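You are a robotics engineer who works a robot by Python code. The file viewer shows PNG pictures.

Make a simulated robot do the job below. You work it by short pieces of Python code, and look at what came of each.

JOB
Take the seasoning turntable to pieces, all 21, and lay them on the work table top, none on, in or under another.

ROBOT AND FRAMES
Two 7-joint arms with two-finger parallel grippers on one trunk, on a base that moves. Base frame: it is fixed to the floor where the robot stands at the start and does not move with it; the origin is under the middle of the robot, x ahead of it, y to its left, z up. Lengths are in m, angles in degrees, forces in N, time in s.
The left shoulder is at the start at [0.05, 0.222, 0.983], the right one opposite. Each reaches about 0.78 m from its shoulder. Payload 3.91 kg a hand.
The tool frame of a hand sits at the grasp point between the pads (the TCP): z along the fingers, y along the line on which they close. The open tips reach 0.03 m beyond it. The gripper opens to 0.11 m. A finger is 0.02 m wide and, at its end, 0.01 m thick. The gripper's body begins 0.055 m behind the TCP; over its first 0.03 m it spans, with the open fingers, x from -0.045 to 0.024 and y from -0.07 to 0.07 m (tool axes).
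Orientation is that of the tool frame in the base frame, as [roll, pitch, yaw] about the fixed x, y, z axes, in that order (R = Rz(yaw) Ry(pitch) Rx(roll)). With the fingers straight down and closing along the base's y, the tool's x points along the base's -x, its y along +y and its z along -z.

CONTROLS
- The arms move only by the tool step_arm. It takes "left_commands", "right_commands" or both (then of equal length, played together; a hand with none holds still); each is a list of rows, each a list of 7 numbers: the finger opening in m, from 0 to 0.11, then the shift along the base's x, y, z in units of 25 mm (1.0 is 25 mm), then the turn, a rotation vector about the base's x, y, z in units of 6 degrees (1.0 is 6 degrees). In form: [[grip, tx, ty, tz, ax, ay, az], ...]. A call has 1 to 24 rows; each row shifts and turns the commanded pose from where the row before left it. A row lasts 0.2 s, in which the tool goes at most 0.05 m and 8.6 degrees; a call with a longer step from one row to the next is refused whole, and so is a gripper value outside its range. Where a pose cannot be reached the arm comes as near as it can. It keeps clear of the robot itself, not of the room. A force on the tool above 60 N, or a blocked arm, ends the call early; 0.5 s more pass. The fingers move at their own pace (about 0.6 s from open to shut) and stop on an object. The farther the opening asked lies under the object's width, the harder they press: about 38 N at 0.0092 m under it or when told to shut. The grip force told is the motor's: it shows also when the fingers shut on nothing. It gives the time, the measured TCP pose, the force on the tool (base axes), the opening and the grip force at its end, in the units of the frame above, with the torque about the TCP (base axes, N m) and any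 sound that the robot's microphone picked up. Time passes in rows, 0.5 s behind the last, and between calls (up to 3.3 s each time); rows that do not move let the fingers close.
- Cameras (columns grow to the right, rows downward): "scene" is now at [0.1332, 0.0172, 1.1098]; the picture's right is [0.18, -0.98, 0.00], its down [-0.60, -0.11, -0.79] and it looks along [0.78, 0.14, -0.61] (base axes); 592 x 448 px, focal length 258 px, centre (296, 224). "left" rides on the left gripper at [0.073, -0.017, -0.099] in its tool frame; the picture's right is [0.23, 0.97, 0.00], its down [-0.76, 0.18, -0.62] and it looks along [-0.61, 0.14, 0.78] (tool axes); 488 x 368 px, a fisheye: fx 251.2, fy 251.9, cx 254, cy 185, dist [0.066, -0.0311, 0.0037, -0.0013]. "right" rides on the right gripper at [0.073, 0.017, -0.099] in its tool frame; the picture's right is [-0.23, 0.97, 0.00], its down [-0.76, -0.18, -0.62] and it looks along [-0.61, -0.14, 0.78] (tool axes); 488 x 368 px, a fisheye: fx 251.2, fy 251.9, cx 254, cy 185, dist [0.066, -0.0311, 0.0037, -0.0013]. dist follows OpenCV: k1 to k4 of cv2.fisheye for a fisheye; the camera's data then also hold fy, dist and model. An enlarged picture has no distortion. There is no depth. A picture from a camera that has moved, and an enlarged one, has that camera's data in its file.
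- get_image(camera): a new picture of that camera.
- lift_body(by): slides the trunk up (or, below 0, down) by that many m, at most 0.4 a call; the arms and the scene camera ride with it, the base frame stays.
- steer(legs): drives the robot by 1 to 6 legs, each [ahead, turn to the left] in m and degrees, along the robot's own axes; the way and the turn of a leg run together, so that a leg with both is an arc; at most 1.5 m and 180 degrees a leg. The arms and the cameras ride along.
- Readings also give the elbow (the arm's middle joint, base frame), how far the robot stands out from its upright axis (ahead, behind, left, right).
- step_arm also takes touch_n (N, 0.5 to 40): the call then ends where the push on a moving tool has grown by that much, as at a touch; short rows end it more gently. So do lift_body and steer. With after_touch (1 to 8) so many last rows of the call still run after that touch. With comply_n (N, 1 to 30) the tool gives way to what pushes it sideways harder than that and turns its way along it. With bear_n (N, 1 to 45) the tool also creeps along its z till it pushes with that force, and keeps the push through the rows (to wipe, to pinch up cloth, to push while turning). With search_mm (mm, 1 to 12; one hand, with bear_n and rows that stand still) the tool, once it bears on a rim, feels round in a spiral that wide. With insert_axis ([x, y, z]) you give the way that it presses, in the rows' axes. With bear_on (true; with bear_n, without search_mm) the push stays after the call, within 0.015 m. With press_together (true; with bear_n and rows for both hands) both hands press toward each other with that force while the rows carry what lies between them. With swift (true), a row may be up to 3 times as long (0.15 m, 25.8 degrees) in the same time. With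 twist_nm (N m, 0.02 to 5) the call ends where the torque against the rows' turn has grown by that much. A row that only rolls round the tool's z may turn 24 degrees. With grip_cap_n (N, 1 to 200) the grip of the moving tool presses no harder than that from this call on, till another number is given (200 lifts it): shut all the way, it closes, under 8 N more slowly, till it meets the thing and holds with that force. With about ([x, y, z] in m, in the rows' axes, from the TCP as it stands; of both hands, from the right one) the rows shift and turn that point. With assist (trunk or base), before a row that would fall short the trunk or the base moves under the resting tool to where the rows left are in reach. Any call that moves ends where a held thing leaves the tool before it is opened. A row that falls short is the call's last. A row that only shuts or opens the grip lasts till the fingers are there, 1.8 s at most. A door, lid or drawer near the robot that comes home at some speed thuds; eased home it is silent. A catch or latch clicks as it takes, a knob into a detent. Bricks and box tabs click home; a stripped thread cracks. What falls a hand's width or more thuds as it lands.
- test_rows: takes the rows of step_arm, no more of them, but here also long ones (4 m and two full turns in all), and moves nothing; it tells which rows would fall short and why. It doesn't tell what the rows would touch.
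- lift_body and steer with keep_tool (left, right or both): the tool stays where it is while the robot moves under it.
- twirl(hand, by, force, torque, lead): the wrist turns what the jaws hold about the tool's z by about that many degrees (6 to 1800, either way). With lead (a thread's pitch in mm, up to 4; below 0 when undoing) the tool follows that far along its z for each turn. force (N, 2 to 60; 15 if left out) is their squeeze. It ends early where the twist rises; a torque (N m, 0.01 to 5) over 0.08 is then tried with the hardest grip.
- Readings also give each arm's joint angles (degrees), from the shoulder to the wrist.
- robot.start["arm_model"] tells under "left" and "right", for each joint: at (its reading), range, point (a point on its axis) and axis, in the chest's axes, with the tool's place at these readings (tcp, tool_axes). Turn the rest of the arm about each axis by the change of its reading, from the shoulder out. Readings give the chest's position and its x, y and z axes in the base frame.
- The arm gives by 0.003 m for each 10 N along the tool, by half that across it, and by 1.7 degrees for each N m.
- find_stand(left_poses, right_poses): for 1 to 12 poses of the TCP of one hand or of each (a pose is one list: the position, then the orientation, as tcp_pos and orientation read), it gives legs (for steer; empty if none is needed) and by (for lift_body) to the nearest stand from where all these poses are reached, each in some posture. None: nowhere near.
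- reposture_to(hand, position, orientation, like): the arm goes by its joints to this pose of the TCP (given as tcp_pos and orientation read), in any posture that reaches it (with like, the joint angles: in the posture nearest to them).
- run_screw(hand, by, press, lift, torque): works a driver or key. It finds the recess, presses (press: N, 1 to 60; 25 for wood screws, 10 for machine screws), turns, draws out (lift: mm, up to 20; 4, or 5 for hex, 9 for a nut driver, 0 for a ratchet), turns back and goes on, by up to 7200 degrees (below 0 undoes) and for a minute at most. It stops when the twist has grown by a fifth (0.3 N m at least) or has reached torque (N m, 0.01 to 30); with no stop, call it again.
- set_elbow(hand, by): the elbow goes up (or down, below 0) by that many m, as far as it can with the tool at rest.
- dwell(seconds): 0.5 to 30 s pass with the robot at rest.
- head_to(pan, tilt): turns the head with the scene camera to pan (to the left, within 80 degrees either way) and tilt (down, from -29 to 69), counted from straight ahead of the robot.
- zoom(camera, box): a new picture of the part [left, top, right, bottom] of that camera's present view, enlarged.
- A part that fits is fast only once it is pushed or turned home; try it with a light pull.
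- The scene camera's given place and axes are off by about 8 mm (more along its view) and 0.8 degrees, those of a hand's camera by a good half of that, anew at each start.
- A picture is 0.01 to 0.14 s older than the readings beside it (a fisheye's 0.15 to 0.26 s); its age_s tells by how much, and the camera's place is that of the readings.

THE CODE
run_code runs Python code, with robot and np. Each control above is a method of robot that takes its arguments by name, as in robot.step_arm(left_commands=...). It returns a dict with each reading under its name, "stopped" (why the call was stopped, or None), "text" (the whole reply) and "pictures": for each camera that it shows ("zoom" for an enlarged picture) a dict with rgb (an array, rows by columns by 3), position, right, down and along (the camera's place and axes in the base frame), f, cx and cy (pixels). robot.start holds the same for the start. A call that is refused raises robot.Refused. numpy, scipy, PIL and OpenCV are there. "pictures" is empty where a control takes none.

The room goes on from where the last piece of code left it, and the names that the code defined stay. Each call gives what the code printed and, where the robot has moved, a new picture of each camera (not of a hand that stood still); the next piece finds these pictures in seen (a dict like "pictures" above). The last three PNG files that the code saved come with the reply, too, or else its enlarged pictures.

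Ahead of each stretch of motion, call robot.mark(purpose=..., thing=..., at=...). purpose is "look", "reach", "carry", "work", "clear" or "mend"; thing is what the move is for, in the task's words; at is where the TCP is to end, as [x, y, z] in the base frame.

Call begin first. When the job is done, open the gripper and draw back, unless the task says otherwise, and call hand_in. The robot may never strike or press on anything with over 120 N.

Request:
begin()

```text
The code runs in /workdir/runs/start0.
t: 0.0
left_tcp_pos: [0.2097, 0.2704, 1.1087]
left_orientation: [180.0, 0.0, -180.0]
left_contact_force: [0.3, 0.1, 0.3]
left_ft_torque: [0.02, 0.03, -0.02]
left_gripper_width: 0.1099
left_grasp_force: 0.1
left_joint angles: [15.4, 129.8, 35.7, 112.9, -28.5, 110.9, -136.5]
left_elbow: [0.0165, 0.4442, 1.1781]
right_tcp_pos: [0.3865, -0.3184, 1.0051]
right_orientation: [179.9, 0.0, -179.9]
right_contact_force: [-0.1, 0.0, 0.5]
right_ft_torque: [-0.04, 0.0, 0.02]
right_gripper_width: 0.1101
right_grasp_force: 0.0
right_joint angles: [122.2, 62.3, -89.9, 99.6, -69.1, 115.2, -137.9]
right_elbow: [0.1811, -0.4766, 1.0676]
trunk travel left (down, up): [-0.225, 0.257]
robot x, y, heading: [0.0014, -0.0015, -0.2]
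stands out: [0.434, 0.293, 0.518, 0.538]
chest position: [0.0001, 0.0, 0.9835]
chest axes: [[1.0, 0.0, 0.0], [0.0, 1.0, 0.0], [0.0, 0.0, 1.0]]
head pan, tilt: [10.5, 37.7]
at 0 s; pictures: scene, right, left
```

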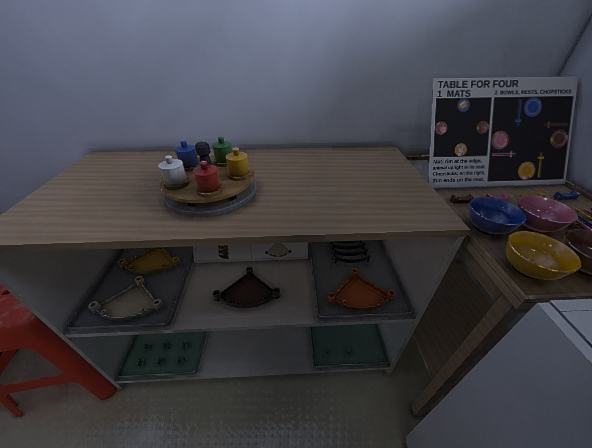

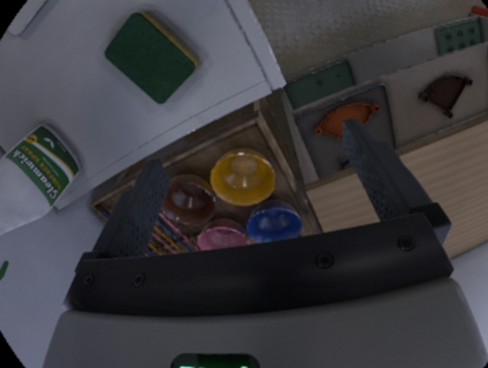

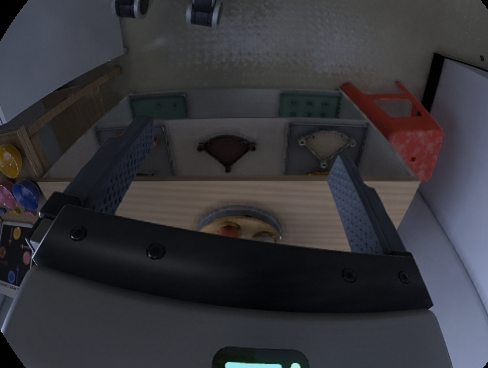

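```python
import json
print(robot.start.keys())
for k,p in robot.start['pictures'].items():
    print(k,{a:b for a,b in p.items() if a!='rgb'})
print(robot.start['arm_model'])
z=robot.zoom(camera='scene',box=[145,120,275,225])
print({a:b for a,b in z['pictures']['zoom'].items() if a!='rgb'})
z2=robot.zoom(camera='scene',box=[170,220,330,320])
z3=robot.zoom(camera='scene',box=[50,220,410,400])
```

```text
dict_keys(['stopped', 'text', 't', 'left_tcp_pos', 'left_orientation', 'left_contact_force', 'left_ft_torque', 'left_gripper_width', 'left_grasp_force', 'left_joint angles', 'left_elbow', 'right_tcp_pos', 'right_orientation', 'right_contact_force', 'right_ft_torque', 'right_gripper_width', 'right_grasp_force', 'right_joint angles', 'right_elbow', 'trunk travel left (down, up)', 'robot x, y, heading', 'stands out', 'chest position', 'chest axes', 'head pan, tilt', 'pictures', 'arm_model'])
scene {'position': array([0.1332, 0.0172, 1.1098]), 'right': array([ 0.182 , -0.9833,  0.    ]), 'down': array([-0.6012, -0.1113, -0.7913]), 'along': array([ 0.7781,  0.144 , -0.6114]), 'f': 258.3, 'cx': 296.0, 'cy': 224.0, 'age_s': 0.032}
right {'position': array([ 0.3129, -0.3016,  1.1034]), 'right': array([ 0.2277,  0.9738, -0.0014]), 'down': array([ 0.7611, -0.1771,  0.624 ]), 'along': array([ 0.6073, -0.1431, -0.7815]), 'f': 251.2, 'cx': 254.0, 'cy': 185.0, 'fy': 251.9, 'dist': array([ 0.066 , -0.0311,  0.0037, -0.0013]), 'model': 'fisheye', 'age_s': 0.194}
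left {'position': array([0.1385, 0.2524, 1.2073]), 'right': array([-0.2276,  0.9737, -0.    ]), 'down': array([0.7615, 0.178 , 0.6234]), 'along': array([ 0.6069,  0.1418, -0.782 ]), 'f': 251.2, 'cx': 254.0, 'cy': 185.0, 'fy': 251.9, 'dist': array([ 0.066 , -0.0311,  0.0037, -0.0013]), 'model': 'fisheye', 'age_s': 0.201}
{'left': {'at': [15.43, 129.76, 35.72, 112.94, -28.55, 110.92, -136.46], 'range': [[-66.0, 170.0], [-23.0, 147.0], [-147.0, 147.0], [2.0, 144.0], [-164.0, 164.0], [-115.0, 115.0], [-172.0, 172.0]], 'point': [[0.05, 0.1578, 0.0], [0.05, 0.2222, 0.0], [0.0348, 0.2909, 0.055], [0.0126, 0.4436, 0.1964], [0.077, 0.3955, 0.2458], [0.2096, 0.2695, 0.3157], [0.2096, 0.2695, 0.2607]], 'axis': [[0.0, -1.0, 0.0], [0.9639, 0.0, 0.2661], [0.1702, -0.7688, -0.6165], [0.7289, 0.5192, -0.4463], [-0.6771, 0.6435, -0.3571], [0.6889, 0.7249, 0.0001], [-0.0001, -0.0001, 1.0]], 'slides': [False, False, False, False, False, False, False], 'tcp': [0.2097, 0.2695, 0.1257], 'tool_axes': [[-1.0, -0.0001, -0.0001], [-0.0001, 1.0, 0.0001], [0.0001, 0.0001, -1.0]]}, 'right': {'at': [122.19, 62.26, -89.88, 99.6, -69.06, 115.16, -137.93], 'range': [[-66.0, 170.0], [-23.0, 147.0], [-147.0, 147.0], [2.0, 144.0], [-164.0, 164.0], [-115.0, 115.0], [-172.0, 172.0]], 'point': [[0.05, -0.1578, 0.0], [0.05, -0.2222, 0.0], [0.0852, -0.3013, 0.0221], [0.1822, -0.4763, 0.0833], [0.2543, -0.4363, 0.1289], [0.3859, -0.3176, 0.2122], [0.3859, -0.3176, 0.1572]], 'axis': [[0.0, -1.0, 0.0], [0.5328, 0.0, -0.8463], [0.3939, -0.8851, 0.2479], [-0.5343, -0.001, 0.8453], [0.6718, 0.6065, 0.4253], [-0.6701, 0.7423, 0.0], [0.0001, 0.0001, -1.0]], 'slides': [False, False, False, False, False, False, False], 'tcp': [0.3859, -0.3176, 0.0222], 'tool_axes': [[-1.0, 0.0, -0.0001], [0.0, 1.0, 0.0001], [0.0001, 0.0001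, -1.0]]}}
{'position': array([0.1332, 0.0172, 1.1098]), 'right': array([ 0.182 , -0.9833,  0.    ]), 'down': array([-0.6012, -0.1113, -0.7913]), 'along': array([ 0.7781,  0.144 , -0.6114]), 'f': 1102.1, 'cx': 662.9, 'cy': 443.7, 'age_s': 0.032}
at 0 s; pictures: 002_zoom.png, 003_zoom.png, 004_zoom.png
```

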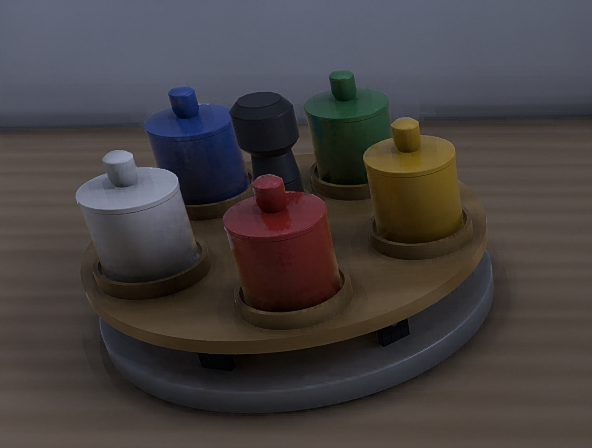

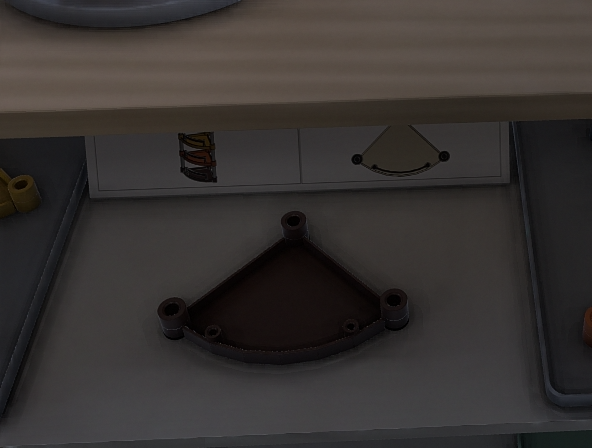

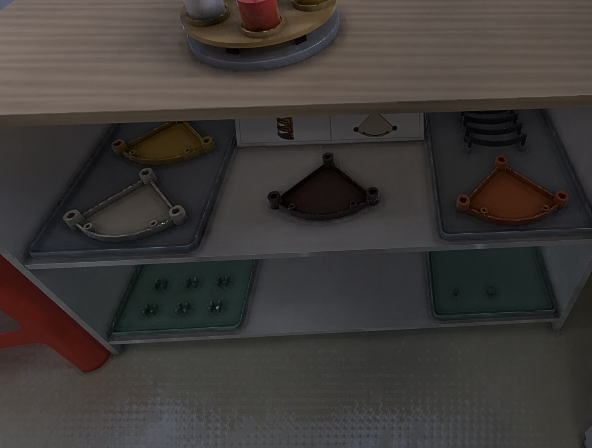

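```python
from PIL import Image
import cv2
def bright(rgb,g=0.6,gain=1.3):
    x=(rgb.astype(float)/255*gain).clip(0,1)**g
    return (x*255).astype(np.uint8)
def save(rgb,name,scale=1,g=0.6,gain=1.3):
    im=Image.fromarray(bright(rgb,g,gain))
    if scale!=1: im=im.resize((int(im.width*scale),int(im.height*scale)),Image.LANCZOS)
    im.save(name)
def zoom(cam,box,name=None,scale=2,**k):
    p=robot.zoom(camera=cam,box=box)['pictures']['zoom']
    if name: save(p['rgb'],name,scale,**k)
    return p
zA=zoom('scene',[155,135,261,218],'a.png')
zB=zoom('scene',[160,170,260,225],'b.png')
zC=zoom('left',[170,180,310,260],'c.png')
```

```text
at 0 s; pictures: a.png, b.png, c.png
```

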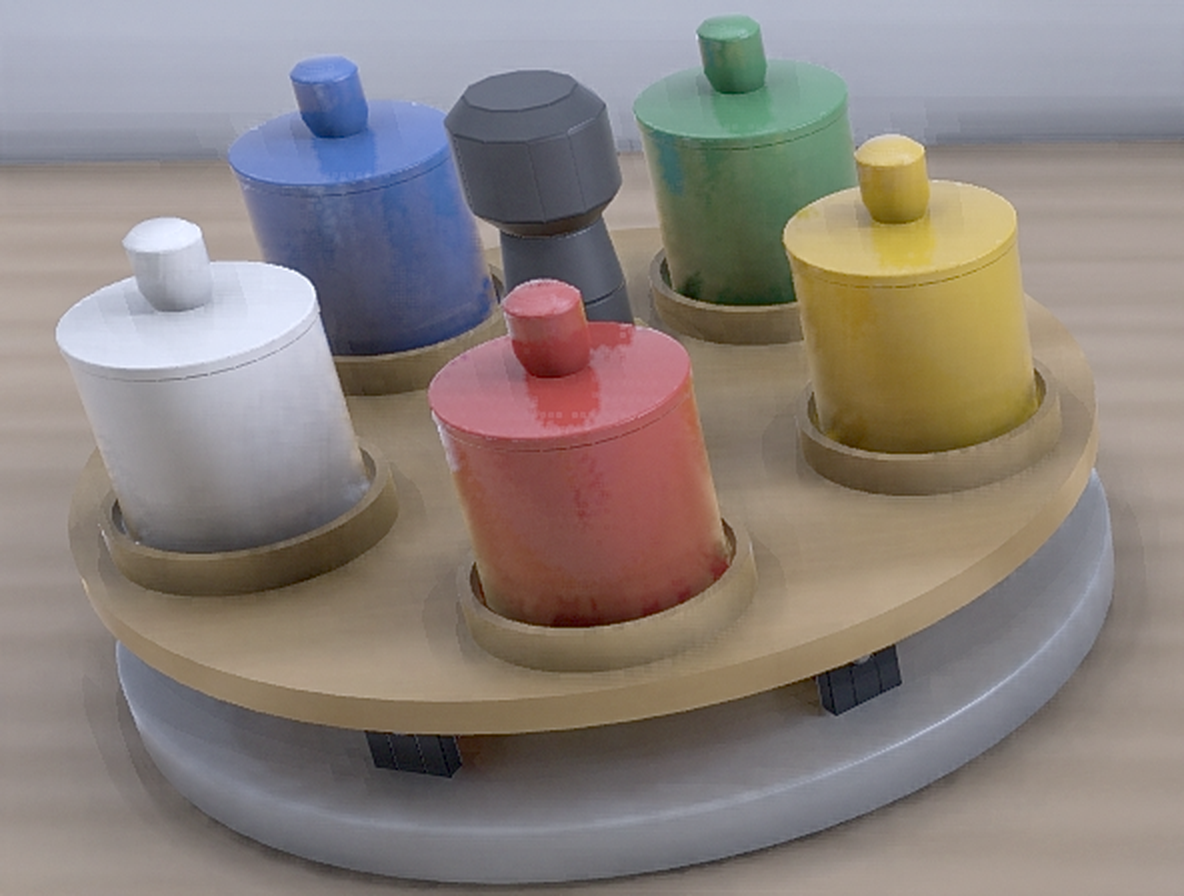

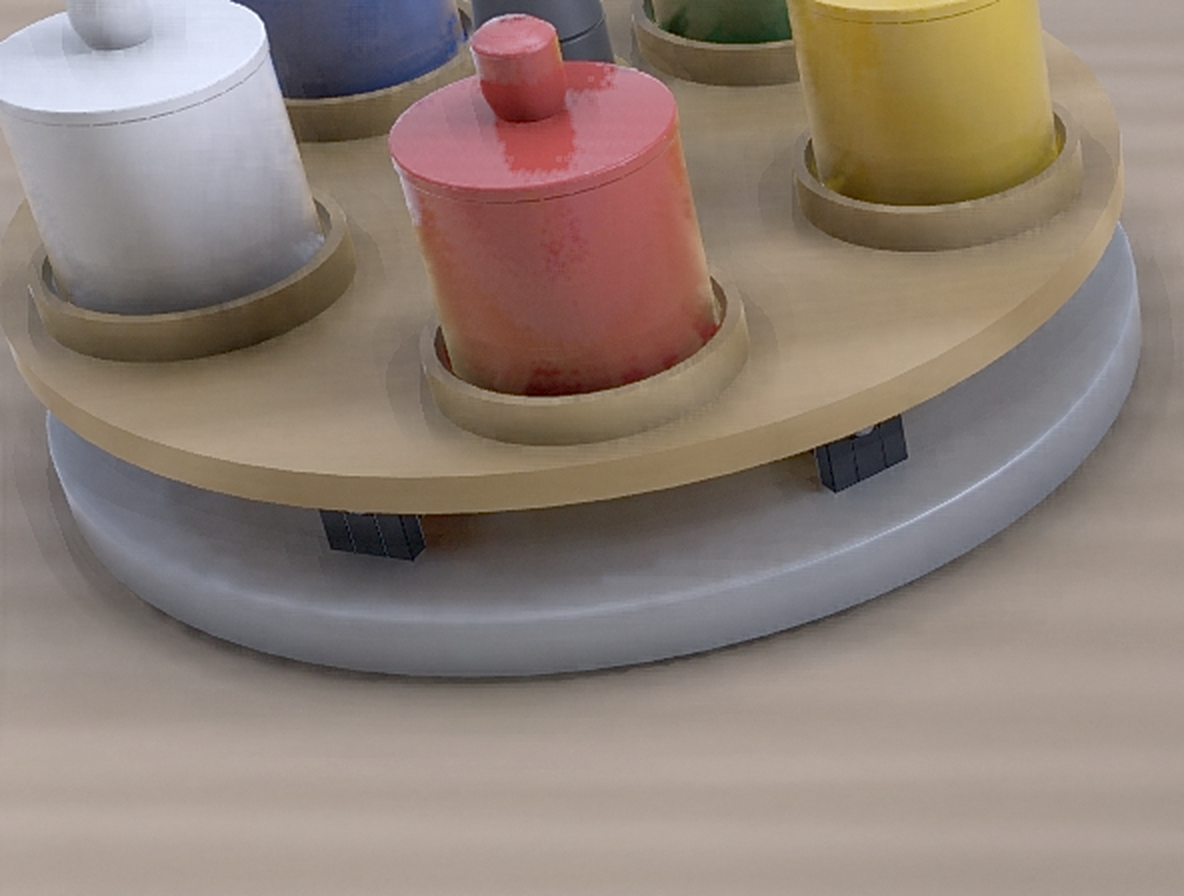

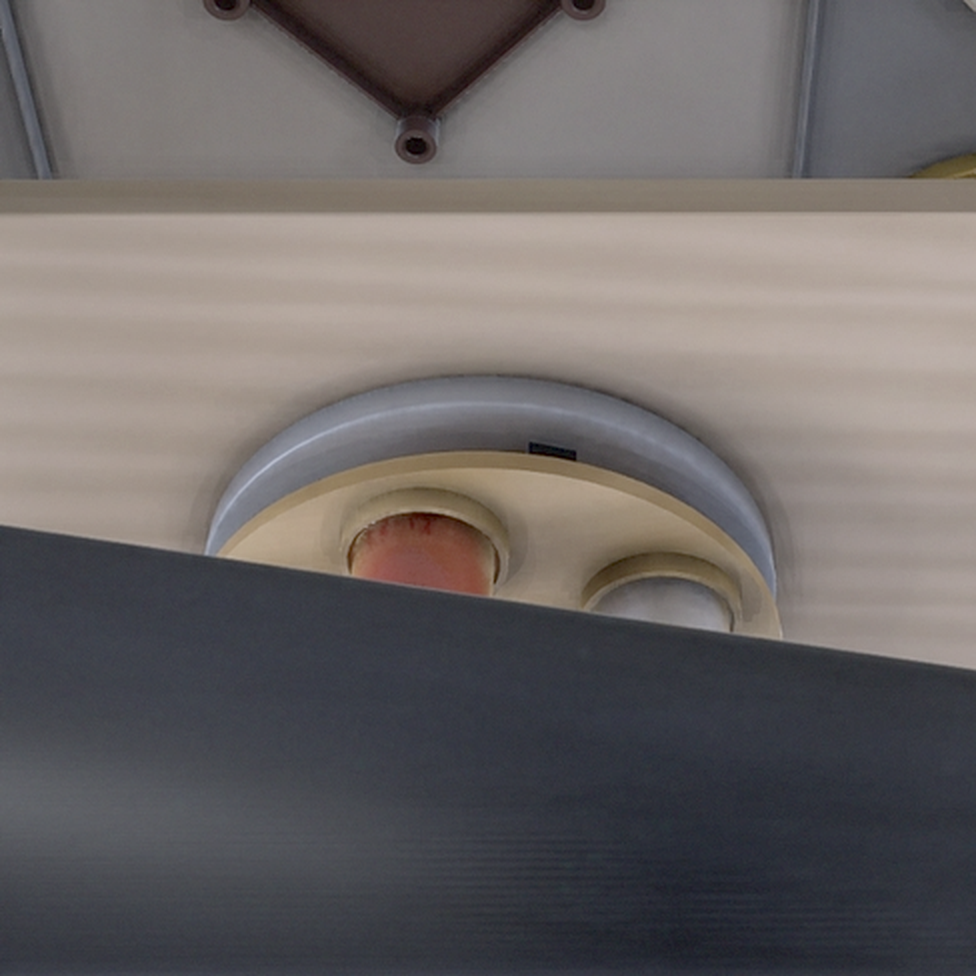

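```python
def ray(p,u,v):
    if p.get('model')=='fisheye':
        K=np.array([[p['f'],0,p['cx']],[0,p['fy'],p['cy']],[0,0,1.]])
        xd=(u-p['cx'])/p['f']; yd=(v-p['cy'])/p['fy']; td=np.hypot(xd,yd)
        k=p['dist']; t=td
        for _ in range(30):
            t=t-(t*(1+k[0]*t**2+k[1]*t**4+k[2]*t**6+k[3]*t**8)-td)/(1+3*k[0]*t**2+5*k[1]*t**4+7*k[2]*t**6+9*k[3]*t**8)
        s=np.sin(t)/td if td>1e-9 else 1
        d=xd*s*p['right']+yd*s*p['down']+np.cos(t)*p['along']
    else:
        d=(u-p['cx'])/p['f']*p['right']+(v-p['cy'])/p.get('fy',p['f'])*p['down']+p['along']
    return np.array(p['position'],float),d/np.linalg.norm(d)
def proj(p,X):
    X=np.atleast_2d(np.array(X,float))-p['position']
    x=X@p['right'];y=X@p['down'];z=X@p['along']
    if p.get('model')=='fisheye':
        r=np.hypot(x,y);t=np.arctan2(r,z);k=p['dist']
        td=t*(1+k[0]*t**2+k[1]*t**4+k[2]*t**6+k[3]*t**8)
        return np.stack([p['cx']+p['f']*td*x/r,p['cy']+p['fy']*td*y/r],1)
    return np.stack([p['cx']+p['f']*x/z,p['cy']+p.get('fy',p['f'])*y/z],1)
def onz(p,u,v,z):
    o,d=ray(p,u,v); return o+d*(z-o[2])/d[2]
def tri(*rs):
    A=np.zeros((3,3));b=np.zeros(3)
    for o,d in rs:
        M=np.eye(3)-np.outer(d,d);A+=M;b+=M@o
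    X=np.linalg.solve(A,b)
    return X,[float(np.linalg.norm((np.eye(3)-np.outer(d,d))@(X-o))) for o,d in rs]
z1=zoom('scene',[420,195,520,270],'a.png',scale=1.5)
z2=zoom('right',[265,150,365,225],'b.png',scale=1.5)
z3=zoom('left',[0,140,100,215],'c.png',scale=1.5)
print(z1['rgb'].shape,z2['rgb'].shape,z3['rgb'].shape)
```

```text
(448, 592, 3) (488, 488, 3) (488, 488, 3)
at 0 s; pictures: a.png, b.png, c.png
```

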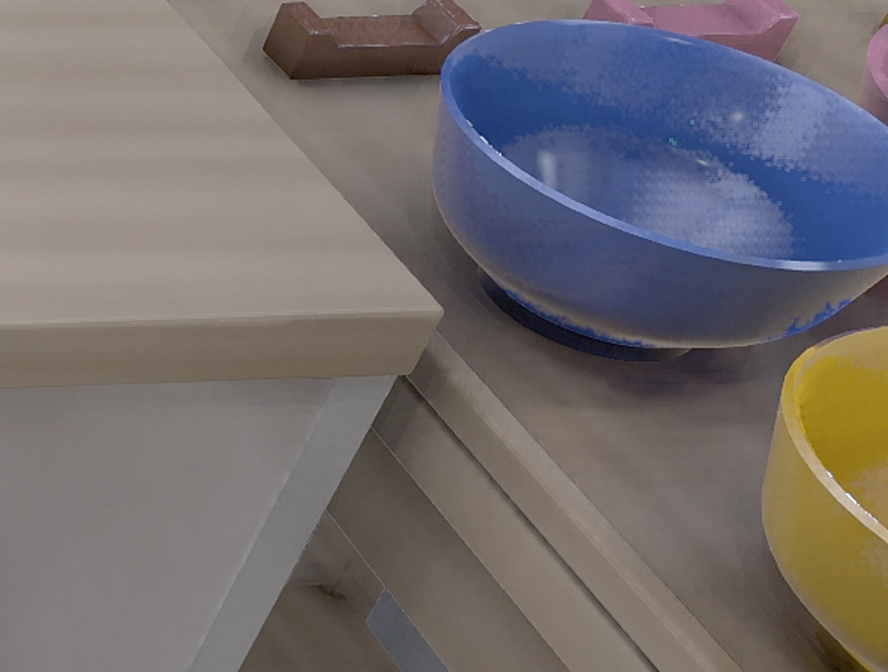

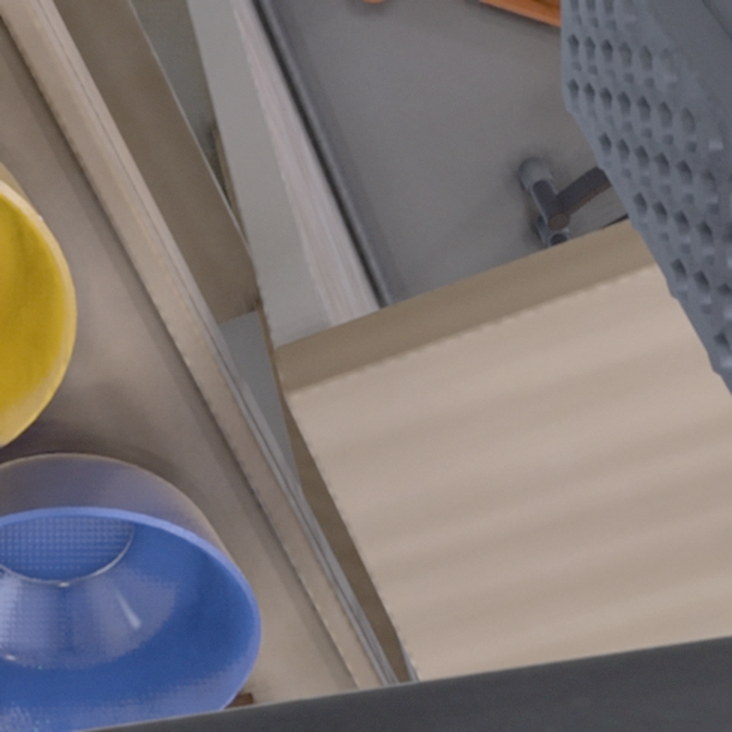

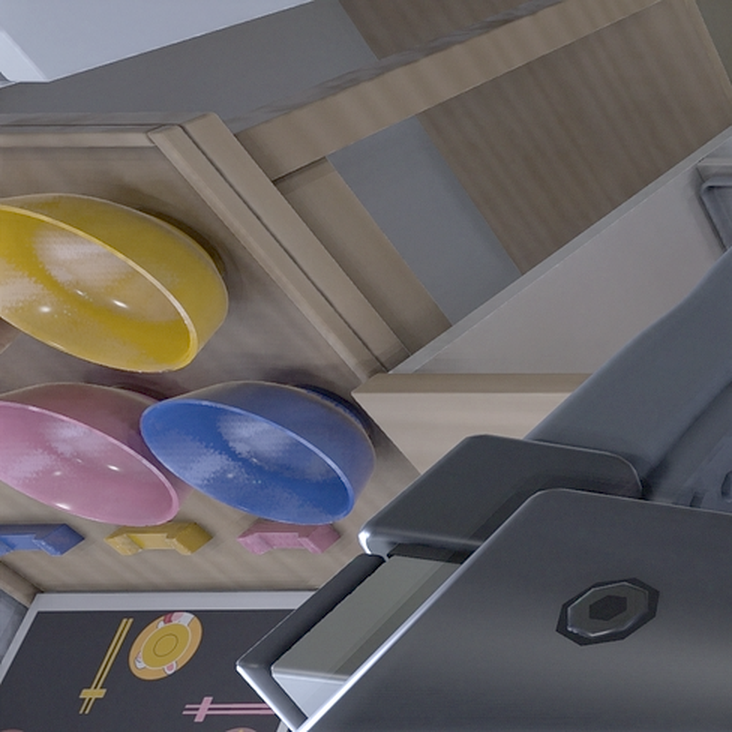

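```python
X,e=tri(ray(z1,443/1.5,311/1.5),ray(z2,286/1.5,393/1.5),ray(z3,352/1.5,393/1.5));print(X,e)
print(tri(ray(z2,286/1.5,393/1.5),ray(z3,352/1.5,393/1.5)))
S=robot.start['pictures']['scene'];L=robot.start['pictures']['left']
zt=X[2]
for uv in [(468,231),(398,147),(90,152),(0,246),(0,215)]: print(uv,onz(S,*uv,zt))
print('left cam FL', onz(L,420,179,zt))
for uv in [(520,883),(120,660),(1112,560),(300,848),(900,775)]: print(onz(zA,uv[0]/2,uv[1]/2,zt))
for uv in [(490,375),(207,550),(775,585),(300,418),(680,430)]: print('L',onz(zC,uv[0]/2,uv[1]/2,zt))
```

```text
[ 0.61674854 -0.273356    0.76294371] [0.0062652557229776595, 0.0036893971501174945, 0.0029030436296349667]
(array([ 0.61469337, -0.27599493,  0.76239405]), [0.0006607162924993278, 0.0006607162924993664])
(468, 231) [ 0.61716412 -0.26440266  0.76294371]
(398, 147) [ 1.08385316 -0.17780611  0.76294371]
(90, 152) [0.84366455 0.86850488 0.76294371]
(0, 246) [0.39806022 0.66172679 0.76294371]
(0, 215) [0.48401035 0.7745044  0.76294371]
left cam FL [0.36899552 0.7372382  0.76294371]
[0.56177682 0.31590036 0.76294371]
[0.62782356 0.4507125  0.76294371]
[0.71618388 0.23440034 0.76294371]
[0.56504506 0.36830162 0.76294371]
[0.61514435 0.2517666  0.76294371]
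L [0.55196554 0.3117926  0.76294371]
L [0.67151042 0.21996136 0.76294371]
L [0.64035113 0.44726033 0.76294371]
L [0.58951602 0.2471446  0.76294371]
L [0.56339999 0.38643596 0.76294371]
at 0 s; pictures: none, as the robot has not moved
```

```python
save(L['rgb'],'a.png',2)
z2=zoom('left',[90,0,250,90],'b.png',scale=1.5)
save(robot.start['pictures']['right']['rgb'],'c.png',2)
for uv in [(130,18),(203,27),(130,8),(203,12)]: print(uv,onz(L,*uv,0.03),onz(L,*uv,0.0))
print(robot.start['text'])
```

```text
(130, 18) [ 0.24345178 -0.29790075  0.03      ] [ 0.24612616 -0.31192354  0.        ]
(203, 27) [0.24842792 0.05001134 0.03      ] [0.25122911 0.04485407 0.        ]
(130, 8) [ 0.19649397 -0.30282854  0.03      ] [ 1.97971773e-01 -3.16976896e-01  2.22044605e-16]
(203, 12) [0.18229291 0.03841244 0.03      ] [0.18340885 0.0329596  0.        ]
t: 0.0
left_tcp_pos: [0.2097, 0.2704, 1.1087]
left_orientation: [180.0, 0.0, -180.0]
left_contact_force: [0.3, 0.1, 0.3]
left_ft_torque: [0.02, 0.03, -0.02]
left_gripper_width: 0.1099
left_grasp_force: 0.1
left_joint angles: [15.4, 129.8, 35.7, 112.9, -28.5, 110.9, -136.5]
left_elbow: [0.0165, 0.4442, 1.1781]
right_tcp_pos: [0.3865, -0.3184, 1.0051]
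right_orientation: [179.9, 0.0, -179.9]
right_contact_force: [-0.1, 0.0, 0.5]
right_ft_torque: [-0.04, 0.0, 0.02]
right_gripper_width: 0.1101
right_grasp_force: 0.0
right_joint angles: [122.2, 62.3, -89.9, 99.6, -69.1, 115.2, -137.9]
right_elbow: [0.1811, -0.4766, 1.0676]
trunk travel left (down, up): [-0.225, 0.257]
robot x, y, heading: [0.0014, -0.0015, -0.2]
stands out: [0.434, 0.293, 0.518, 0.538]
chest position: [0.0001, 0.0, 0.9835]
chest axes: [[1.0, 0.0, 0.0], [0.0, 1.0, 0.0], [0.0, 0.0, 1.0]]
head pan, tilt: [10.5, 37.7]
at 0 s; pictures: a.png, b.png, c.png
```

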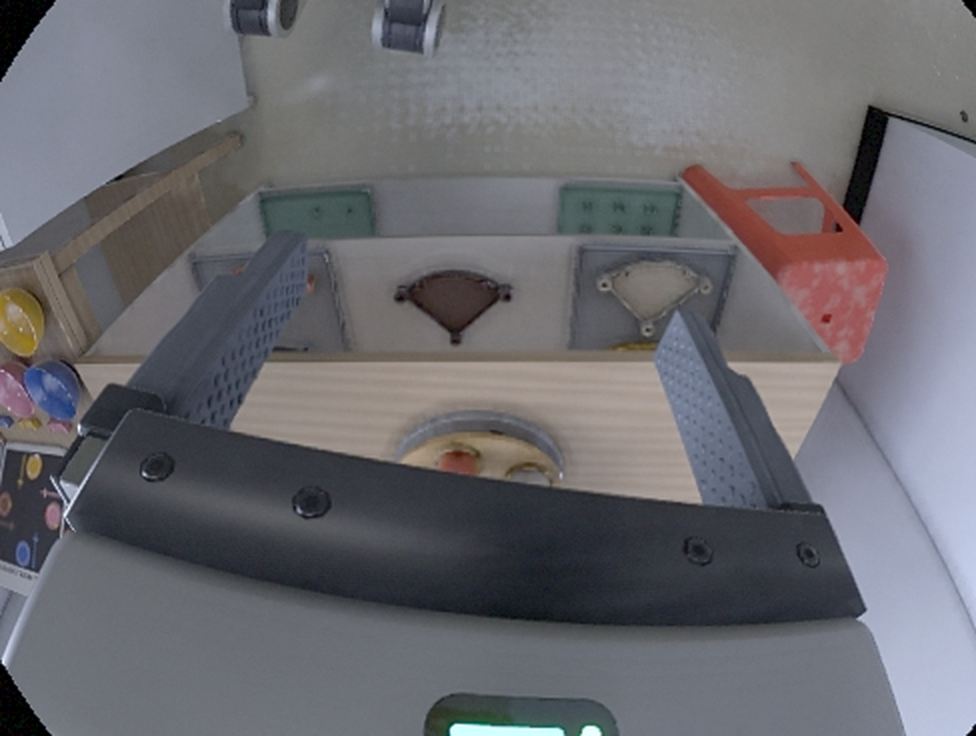

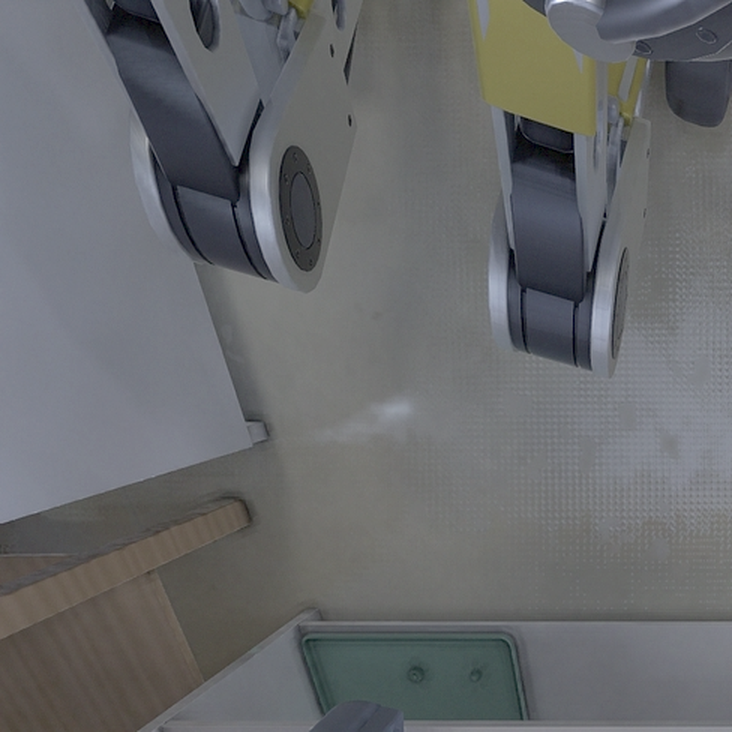

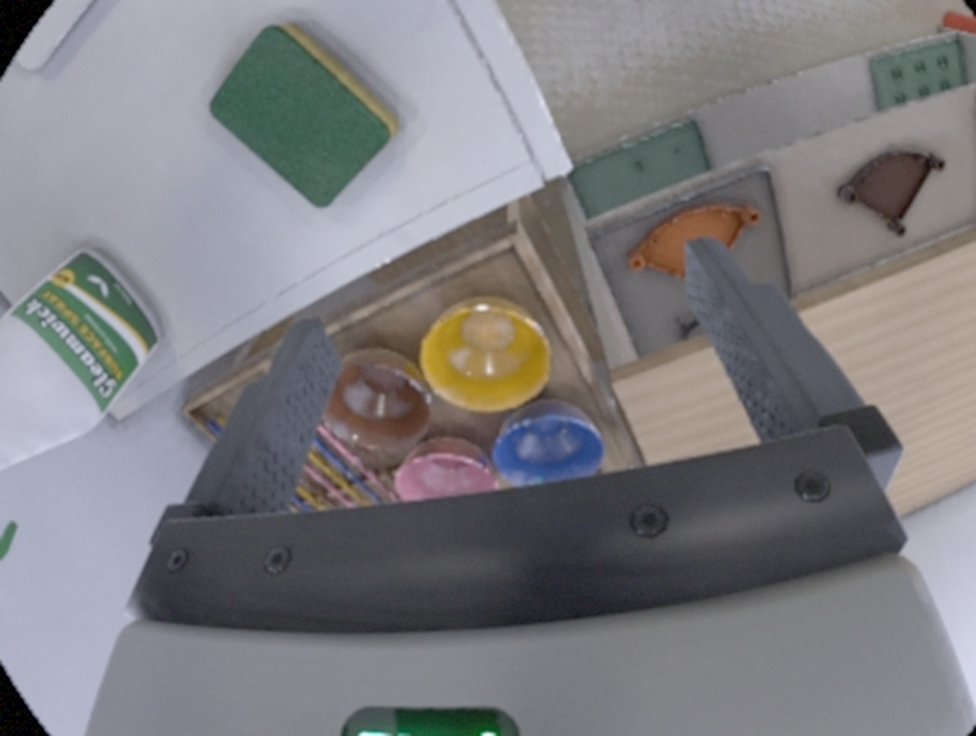

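```python
from scipy.spatial.transform import Rotation as Rot
from scipy.optimize import least_squares
AM=robot.start['arm_model']
def fk(hand,q):
    m=AM[hand];R=np.eye(3);t=np.zeros(3);pts=[]
    for i in range(7):
        a=np.array(m['axis'][i]);a=a/np.linalg.norm(a);p=np.array(m['point'][i])
        pts.append(R@p+t)
        Ri=Rot.from_rotvec(a*np.radians(q[i]-m['at'][i])).as_matrix()
        t=R@(p-Ri@p)+t;R=R@Ri
    return R@np.array(m['tcp'])+t,R@np.array(m['tool_axes']).T,pts
def Rdown(yaw):  # yaw 0: tool x = -base x, closing along y
    return Rot.from_euler('z',yaw,degrees=True).as_matrix()@np.diag([-1.,1,-1])
def ik(hand,p,R,q0=None):
    m=AM[hand];lo,hi=np.array(m['range']).T
    q0=np.clip(np.array(m['at'] if q0 is None else q0,float),lo+1,hi-1)
    def f(q):
        P,RR,_=fk(hand,q)
        return np.r_[(P-p)*1000,Rot.from_matrix(RR@R.T).as_rotvec()*300,(q-q0)*0.003]
    s=least_squares(f,q0,bounds=(lo,hi));return s.x,np.linalg.norm(s.fun[:6])
for hand in ['left','right']:
    pts=fk(hand,AM[hand]['at'])[2];print(np.linalg.norm(pts[3]-pts[1]),np.linalg.norm(pts[5]-pts[3]))
for zc in [0.9835,1.08,1.14,1.2]:
    print('chest',zc)
    for P in [(0.56,0.0,0.88),(0.56,0.0,0.80),(0.40,0,0.82),(0.33,0.3,0.79),(0.56,0.35,0.79),(0.48,0,1.0),(0.35,0.1,1.0)]:
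        q,e=ik('left',np.array(P)-[0,0,zc],Rdown(0),[90,50,-60+120,80,60,80,-100]);print(P,np.round(q),round(e,1))
for uv in [(436,53),(420,130)]: print(onz(L,*uv,0))
print(onz(S,405,440,0),onz(L,126,50,0), onz(S,117,388,0),onz(S,388,375,0), onz(S,110,398,0),onz(L,345,85,0),onz(L,397,82,0))
```

```text
0.2983113809427994 0.2887079839561074
0.298299413341696 0.2886080213715482
chest 0.9835
(0.56, 0.0, 0.88) [ 83. -23.  28.  36. 150. 115. 172.] 108.6
(0.56, 0.0, 0.8) [ 63. -23.  13.  55. 159. 115. 172.] 103.4
(0.4, 0, 0.82) [108. -23. 147.  38.  48.  93. 172.] 197.8
(0.33, 0.3, 0.79) [140. -23. 147. 129.  63.  43. 110.] 0.0
(0.56, 0.35, 0.79) [ 90. -16.  90.  61.  90.  90. 135.] 0.0
(0.48, 0, 1.0) [ 109.    4.  -78.   60.  -79.  111. -120.] 0.0
(0.35, 0.1, 1.0) [101. -23.  41. 144.  38. 115.  45.] 283.6
chest 1.08
(0.56, 0.0, 0.88) [102. -23. 147.  33.  48.  78. 172.] 96.8
(0.56, 0.0, 0.8) [ 93. -23. 147.  32.  48.  69. 172.] 90.6
(0.4, 0, 0.82) [ 93. -23. 147.  35.  49.  81. 172.] 189.9
(0.33, 0.3, 0.79) [119. -23. 146. 125.  89.  40.  93.] 0.0
(0.56, 0.35, 0.79) [ 82. -14.  97.  56.  91.  78. 137.] 0.0
(0.48, 0, 1.0) [118. -23. 147.  36.  47.  97. 172.] 136.0
(0.35, 0.1, 1.0) [151. -23. 147. 108.  47.  76. 135.] 162.6
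chest 1.14
(0.56, 0.0, 0.88) [ 95. -23. 147.  33.  48.  71. 172.] 92.5
(0.56, 0.0, 0.8) [ 86. -23. 147.  32.  48.  62. 172.] 84.1
(0.4, 0, 0.82) [ 85. -23. 147.  34.  49.  72. 172.] 176.6
(0.33, 0.3, 0.79) [107. -22. 147. 119. 101.  39.  86.] 0.0
(0.56, 0.35, 0.79) [ 77. -10. 100.  49.  92.  72. 140.] 0.0
(0.48, 0, 1.0) [110. -23. 147.  36.  48.  91. 172.] 140.2
(0.35, 0.1, 1.0) [143. -23. 147. 114.  56.  67. 125.] 165.6
chest 1.2
(0.56, 0.0, 0.88) [ 89. -23. 147.  32.  48.  64. 172.] 86.3
(0.56, 0.0, 0.8) [ 80. -23. 147.  31.  49.  54. 172.] 78.3
(0.4, 0, 0.82) [ 76. -23. 147.  32.  49.  63. 172.] 157.7
(0.33, 0.3, 0.79) [ 96. -20. 147. 111. 109.  37.  82.] 0.0
(0.56, 0.35, 0.79) [ 70.  -4. 100.  36.  93.  67. 146.] 0.0
(0.48, 0, 1.0) [102. -23. 147.  35.  48.  84. 172.] 139.6
(0.35, 0.1, 1.0) [132. -23. 147. 115.  66.  62. 117.] 166.0
[0.00505694 1.19537591 0.        ]
[0.44582888 1.33592833 0.        ]
[ 0.44018211 -0.30012015  0.        ] [ 0.40485261 -0.321774    0.        ] [0.40248739 0.76923388 0.        ] [ 0.64105565 -0.26313829  0.        ] [0.36792548 0.77076566 0.        ] [0.35498132 0.76759394 0.        ] [ 2.43465848e-01  1.03829579e+00 -2.22044605e-16]
at 0 s; pictures: none, as the robot has not moved
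```

```python
for zc in [0.9835,1.08,1.14,1.2]:
    print('chest',zc)
    for P in [(0.56,0.0,0.88),(0.56,0.05,0.80),(0.40,0,0.82),(0.33,0.3,0.79),(0.56,0.35,0.79),(0.48,0,1.0),(0.35,0.1,1.0)]:
        q,e=ik('left',np.array(P)-[0,0,zc],Rdown(0),[95,35,-70,80,-70,90,-130]);print(P,np.round(q),round(e,1))
print()
for yaw in [-90,-45,0,45,90,135,180]:
  for h,s in [('left',1),('right',-1)]:
    q,e=ik(h,np.array([0.45,0.05*s,0.85-1.1]),Rdown(yaw),[95,35,-70,80,-70,90,0]);print(h,yaw,np.round(q),round(e,1))
```

```text
chest 0.9835
(0.56, 0.0, 0.88) [  99.   -3.  -88.   41.  -86.   98. -136.] 0.0
(0.56, 0.05, 0.8) [  91.    8.  -90.   55.  -89.   90. -133.] 0.0
(0.4, 0, 0.82) [ 93.  16. -88.  98. -87.  92. -98.] 0.0
(0.33, 0.3, 0.79) [  82.   78.  -83.  129.  -91.   91. -130.] 0.0
(0.56, 0.35, 0.79) [  88.   44.  -88.   61.  -92.   91. -163.] 0.0
(0.48, 0, 1.0) [ 111.    4.  -81.   60.  -76.  109. -120.] 0.0
(0.35, 0.1, 1.0) [113.  32. -76. 106. -63. 108. -99.] 0.0
chest 1.08
(0.56, 0.0, 0.88) [  89.   -1.  -91.   45.  -90.   89. -134.] 0.0
(0.56, 0.05, 0.8) [  82.    7.  -94.   51.  -94.   81. -135.] 0.0
(0.4, 0, 0.82) [ 82.  15. -93.  96. -99.  85. -98.] 0.0
(0.33, 0.3, 0.79) [  72.   75.  -92.  125. -105.   77. -129.] 0.0
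(0.56, 0.35, 0.79) [  79.   42.  -90.   56.  -93.   79. -165.] 0.0
(0.48, 0, 1.0) [ 101.    9.  -85.   72.  -81.  100. -115.] 0.0
(0.35, 0.1, 1.0) [101.  35. -80. 117. -74. 100. -97.] 0.0
chest 1.14
(0.56, 0.0, 0.88) [  83.   -3.  -93.   42.  -92.   83. -135.] 0.0
(0.56, 0.05, 0.8) [  76.    3.  -95.   44.  -96.   75. -138.] 0.0
(0.4, 0, 0.82) [  75.   14.  -96.   92. -105.   81. -100.] 0.0
(0.33, 0.3, 0.79) [  65.   72.  -96.  119. -112.   69. -128.] 0.0
(0.56, 0.35, 0.79) [  73.   38.  -91.   49.  -93.   73. -168.] 0.0
(0.48, 0, 1.0) [  95.   10.  -88.   76.  -86.   94. -114.] 0.0
(0.35, 0.1, 1.0) [ 94.  36. -84. 120. -83.  96. -96.] 0.0
chest 1.2
(0.56, 0.0, 0.88) [  77.   -6.  -95.   35.  -94.   77. -138.] 0.0
(0.56, 0.05, 0.8) [  69.   -4.  -96.   28.  -96.   69. -146.] 0.0
(0.4, 0, 0.82) [  69.   12.  -99.   86. -111.   75. -102.] 0.0
(0.33, 0.3, 0.79) [  59.   66.  -99.  111. -118.   61. -127.] 0.0
(0.56, 0.35, 0.79) [  68.   32.  -94.   39.  -90.   65. -172.] 4.1
(0.48, 0, 1.0) [  89.   10.  -91.   77.  -91.   89. -114.] 0.0
(0.35, 0.1, 1.0) [ 86.  37. -88. 121. -93.  92. -96.] 0.0

left -90 [  77.   21.  -84.   91. -102.   91.  159.] 0.0
right -90 [ 84.  21. -93.  91. -96.  85. -20.] 0.0
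left -45 [  86.   21.  -96.   91.  -94.   83. -155.] 0.0
right -45 [ 85.  21. -94.  91. -95.  84. -65.] 0.0
left 0 [  85.   21.  -95.   91.  -95.   83. -110.] 0.0
right 0 [  85.   21.  -95.   91.  -94.   83. -110.] 0.0
left 45 [ 85.  21. -94.  91. -95.  84. -65.] 0.0
right 45 [  86.   21.  -96.   91.  -94.   83. -155.] 0.0
left 90 [ 84.  21. -93.  91. -96.  85. -20.] 0.0
right 90 [  77.   21.  -84.   91. -102.   91.  159.] 0.0
left 135 [ 83.  21. -92.  91. -97.  86.  25.] 0.0
right 135 [  80.   21.  -88.   91. -100.   89.  114.] 0.0
left 180 [ 82.  21. -90.  91. -98.  87.  70.] 0.0
right 180 [ 82.  21. -90.  91. -98.  87.  70.] 0.0
at 0 s; pictures: none, as the robot has not moved
```

```python
n=np.array([np.cos(np.radians(13.6)),np.sin(np.radians(13.6))]);tt=np.array([-n[1],n[0]])
Pst=n*(0.533-0.275)+tt*0.176
print(Pst)
robot.mark(purpose='reach',thing='seasoning turntable',at=[0.60,0.33,1.0])
r=robot.lift_body(by=0.12);print(r['text'])
zL=zoom('scene',[150,140,270,250],'a.png')
zk=zoom('left',[90,0,250,90],'b.png',scale=1.5)
```

```text
[0.20938093 0.2317318 ]
t: 2.0
left_tcp_pos: [0.2108, 0.2692, 1.2279]
left_orientation: [180.0, 0.0, -180.0]
left_contact_force: [-0.2, 0.3, -0.2]
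left_ft_torque: [0.02, 0.03, -0.01]
left_gripper_width: 0.1099
left_grasp_force: 0.1
left_joint angles: [15.5, 129.7, 35.6, 113.1, -28.6, 110.8, -136.4]
left_elbow: [0.0147, 0.4441, 1.2961]
right_tcp_pos: [0.3862, -0.3176, 1.125]
right_orientation: [179.9, 0.0, -179.9]
right_contact_force: [0.4, -0.3, 0.3]
right_ft_torque: [0.0, 0.02, -0.03]
right_gripper_width: 0.1101
right_grasp_force: 0.2
right_joint angles: [122.0, 62.3, -89.8, 99.7, -69.1, 115.1, -137.9]
right_elbow: [0.1801, -0.4772, 1.1874]
trunk travel left (down, up): [-0.345, 0.137]
robot x, y, heading: [0.0014, -0.0015, -0.2]
stands out: [0.434, 0.293, 0.518, 0.538]
chest position: [-0.0001, -0.0008, 1.1028]
chest axes: [[1.0, 0.0, -0.0001], [0.0, 1.0, 0.0], [0.0001, 0.0, 1.0]]
head pan, tilt: [10.5, 37.7]
at 2 s; pictures: scene, right, left, a.png, b.png
```

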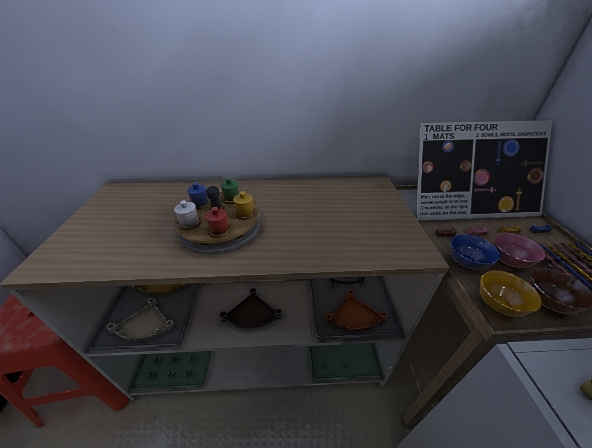

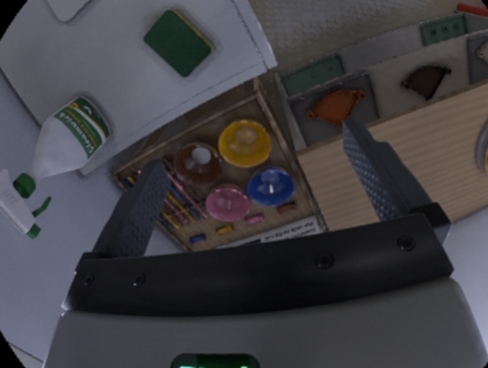

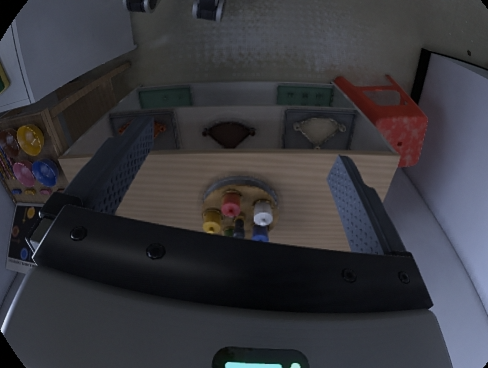

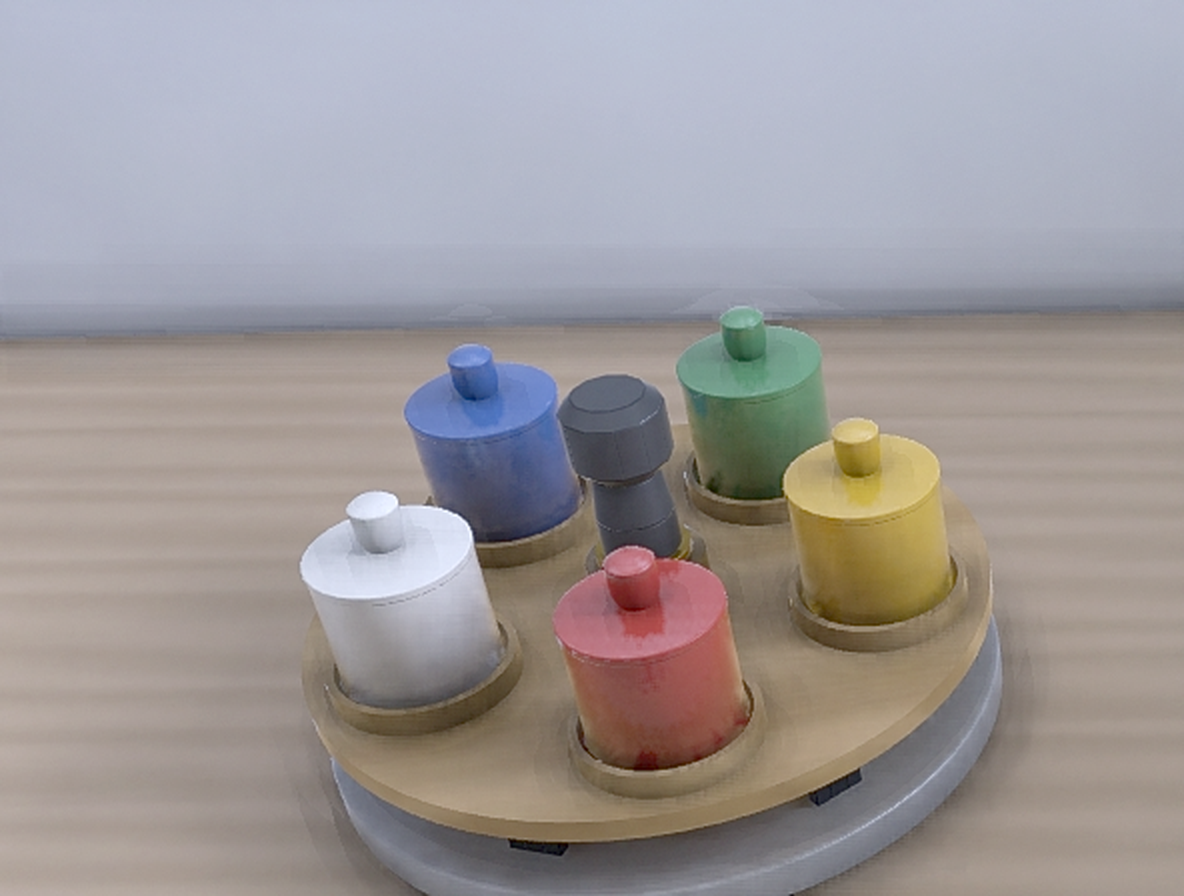

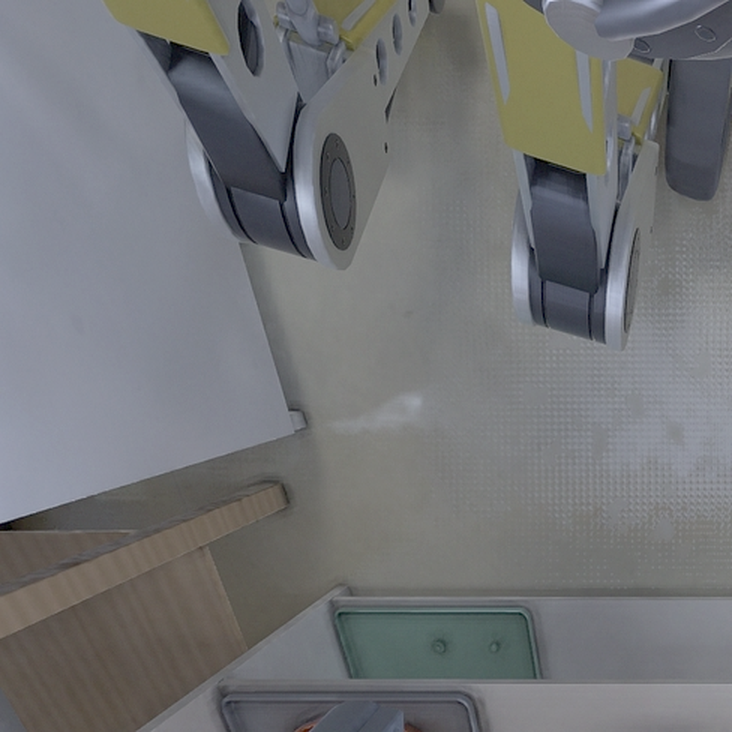

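```python
P1=dict(seen)
zl1=zoom('left',[195,170,285,245],'a.png')
zs1=zoom('scene',[170,175,270,255])
r=robot.steer(legs=[[0.02,50],[0.275,0],[0.02,-36.2]]);print(r['text'])
r=robot.head_to(pan=0,tilt=50);print(r['text'])
```

```text
t: 11.6
left_tcp_pos: [0.2547, 0.5622, 1.2294]
left_orientation: [-180.0, 0.0, -151.0]
left_contact_force: [0.8, 0.4, 0.0]
left_ft_torque: [-0.01, 0.01, 0.01]
left_gripper_width: 0.1099
left_grasp_force: 0.0
left_joint angles: [15.5, 129.8, 35.7, 112.9, -28.5, 110.9, -136.5]
left_elbow: [-0.0032, 0.6178, 1.2982]
right_tcp_pos: [0.6938, 0.1345, 1.1255]
right_orientation: [179.9, 0.0, -151.0]
right_contact_force: [-0.5, 0.3, 0.8]
right_ft_torque: [0.01, 0.0, -0.02]
right_gripper_width: 0.1101
right_grasp_force: 0.1
right_joint angles: [122.1, 62.3, -89.7, 99.6, -69.1, 115.2, -137.9]
right_elbow: [0.5921, -0.1038, 1.1858]
trunk travel left (down, up): [-0.345, 0.137]
robot x, y, heading: [0.2062, 0.2275, 28.9]
stands out: [0.434, 0.293, 0.518, 0.538]
chest position: [0.2021, 0.2258, 1.1036]
chest axes: [[0.875, 0.4842, 0.0], [-0.4842, 0.875, 0.0], [0.0, 0.0, 1.0]]
head pan, tilt: [10.5, 37.7]
stops so far: 1
stopped in leg 3: the robot was blocked (the scanner: something stands in the base's way); the commanded pose is now the measured one
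t: 12.8
left_tcp_pos: [0.2547, 0.5622, 1.2294]
left_orientation: [-180.0, 0.0, -151.0]
left_contact_force: [0.8, 0.3, 0.0]
left_ft_torque: [0.0, 0.0, -0.01]
left_gripper_width: 0.1099
left_grasp_force: 0.1
left_joint angles: [15.5, 129.8, 35.7, 112.9, -28.5, 110.9, -136.5]
left_elbow: [0.0012, 0.6212, 1.3001]
right_tcp_pos: [0.6939, 0.1344, 1.1255]
right_orientation: [179.9, 0.0, -151.0]
right_contact_force: [-1.1, 0.5, 0.5]
right_ft_torque: [0.02, -0.01, -0.03]
right_gripper_width: 0.1101
right_grasp_force: 0.1
right_joint angles: [122.1, 62.3, -89.7, 99.6, -69.1, 115.2, -137.9]
right_elbow: [0.5921, -0.1038, 1.1858]
trunk travel left (down, up): [-0.345, 0.137]
robot x, y, heading: [0.2062, 0.2275, 28.9]
stands out: [0.434, 0.293, 0.518, 0.538]
chest position: [0.2021, 0.2258, 1.1036]
chest axes: [[0.875, 0.4842, 0.0], [-0.4842, 0.875, 0.0], [0.0, 0.0, 1.0]]
head pan, tilt: [0.0, 50.0]
stops so far: 1
at 13 s; pictures: scene, right, left, a.png
```

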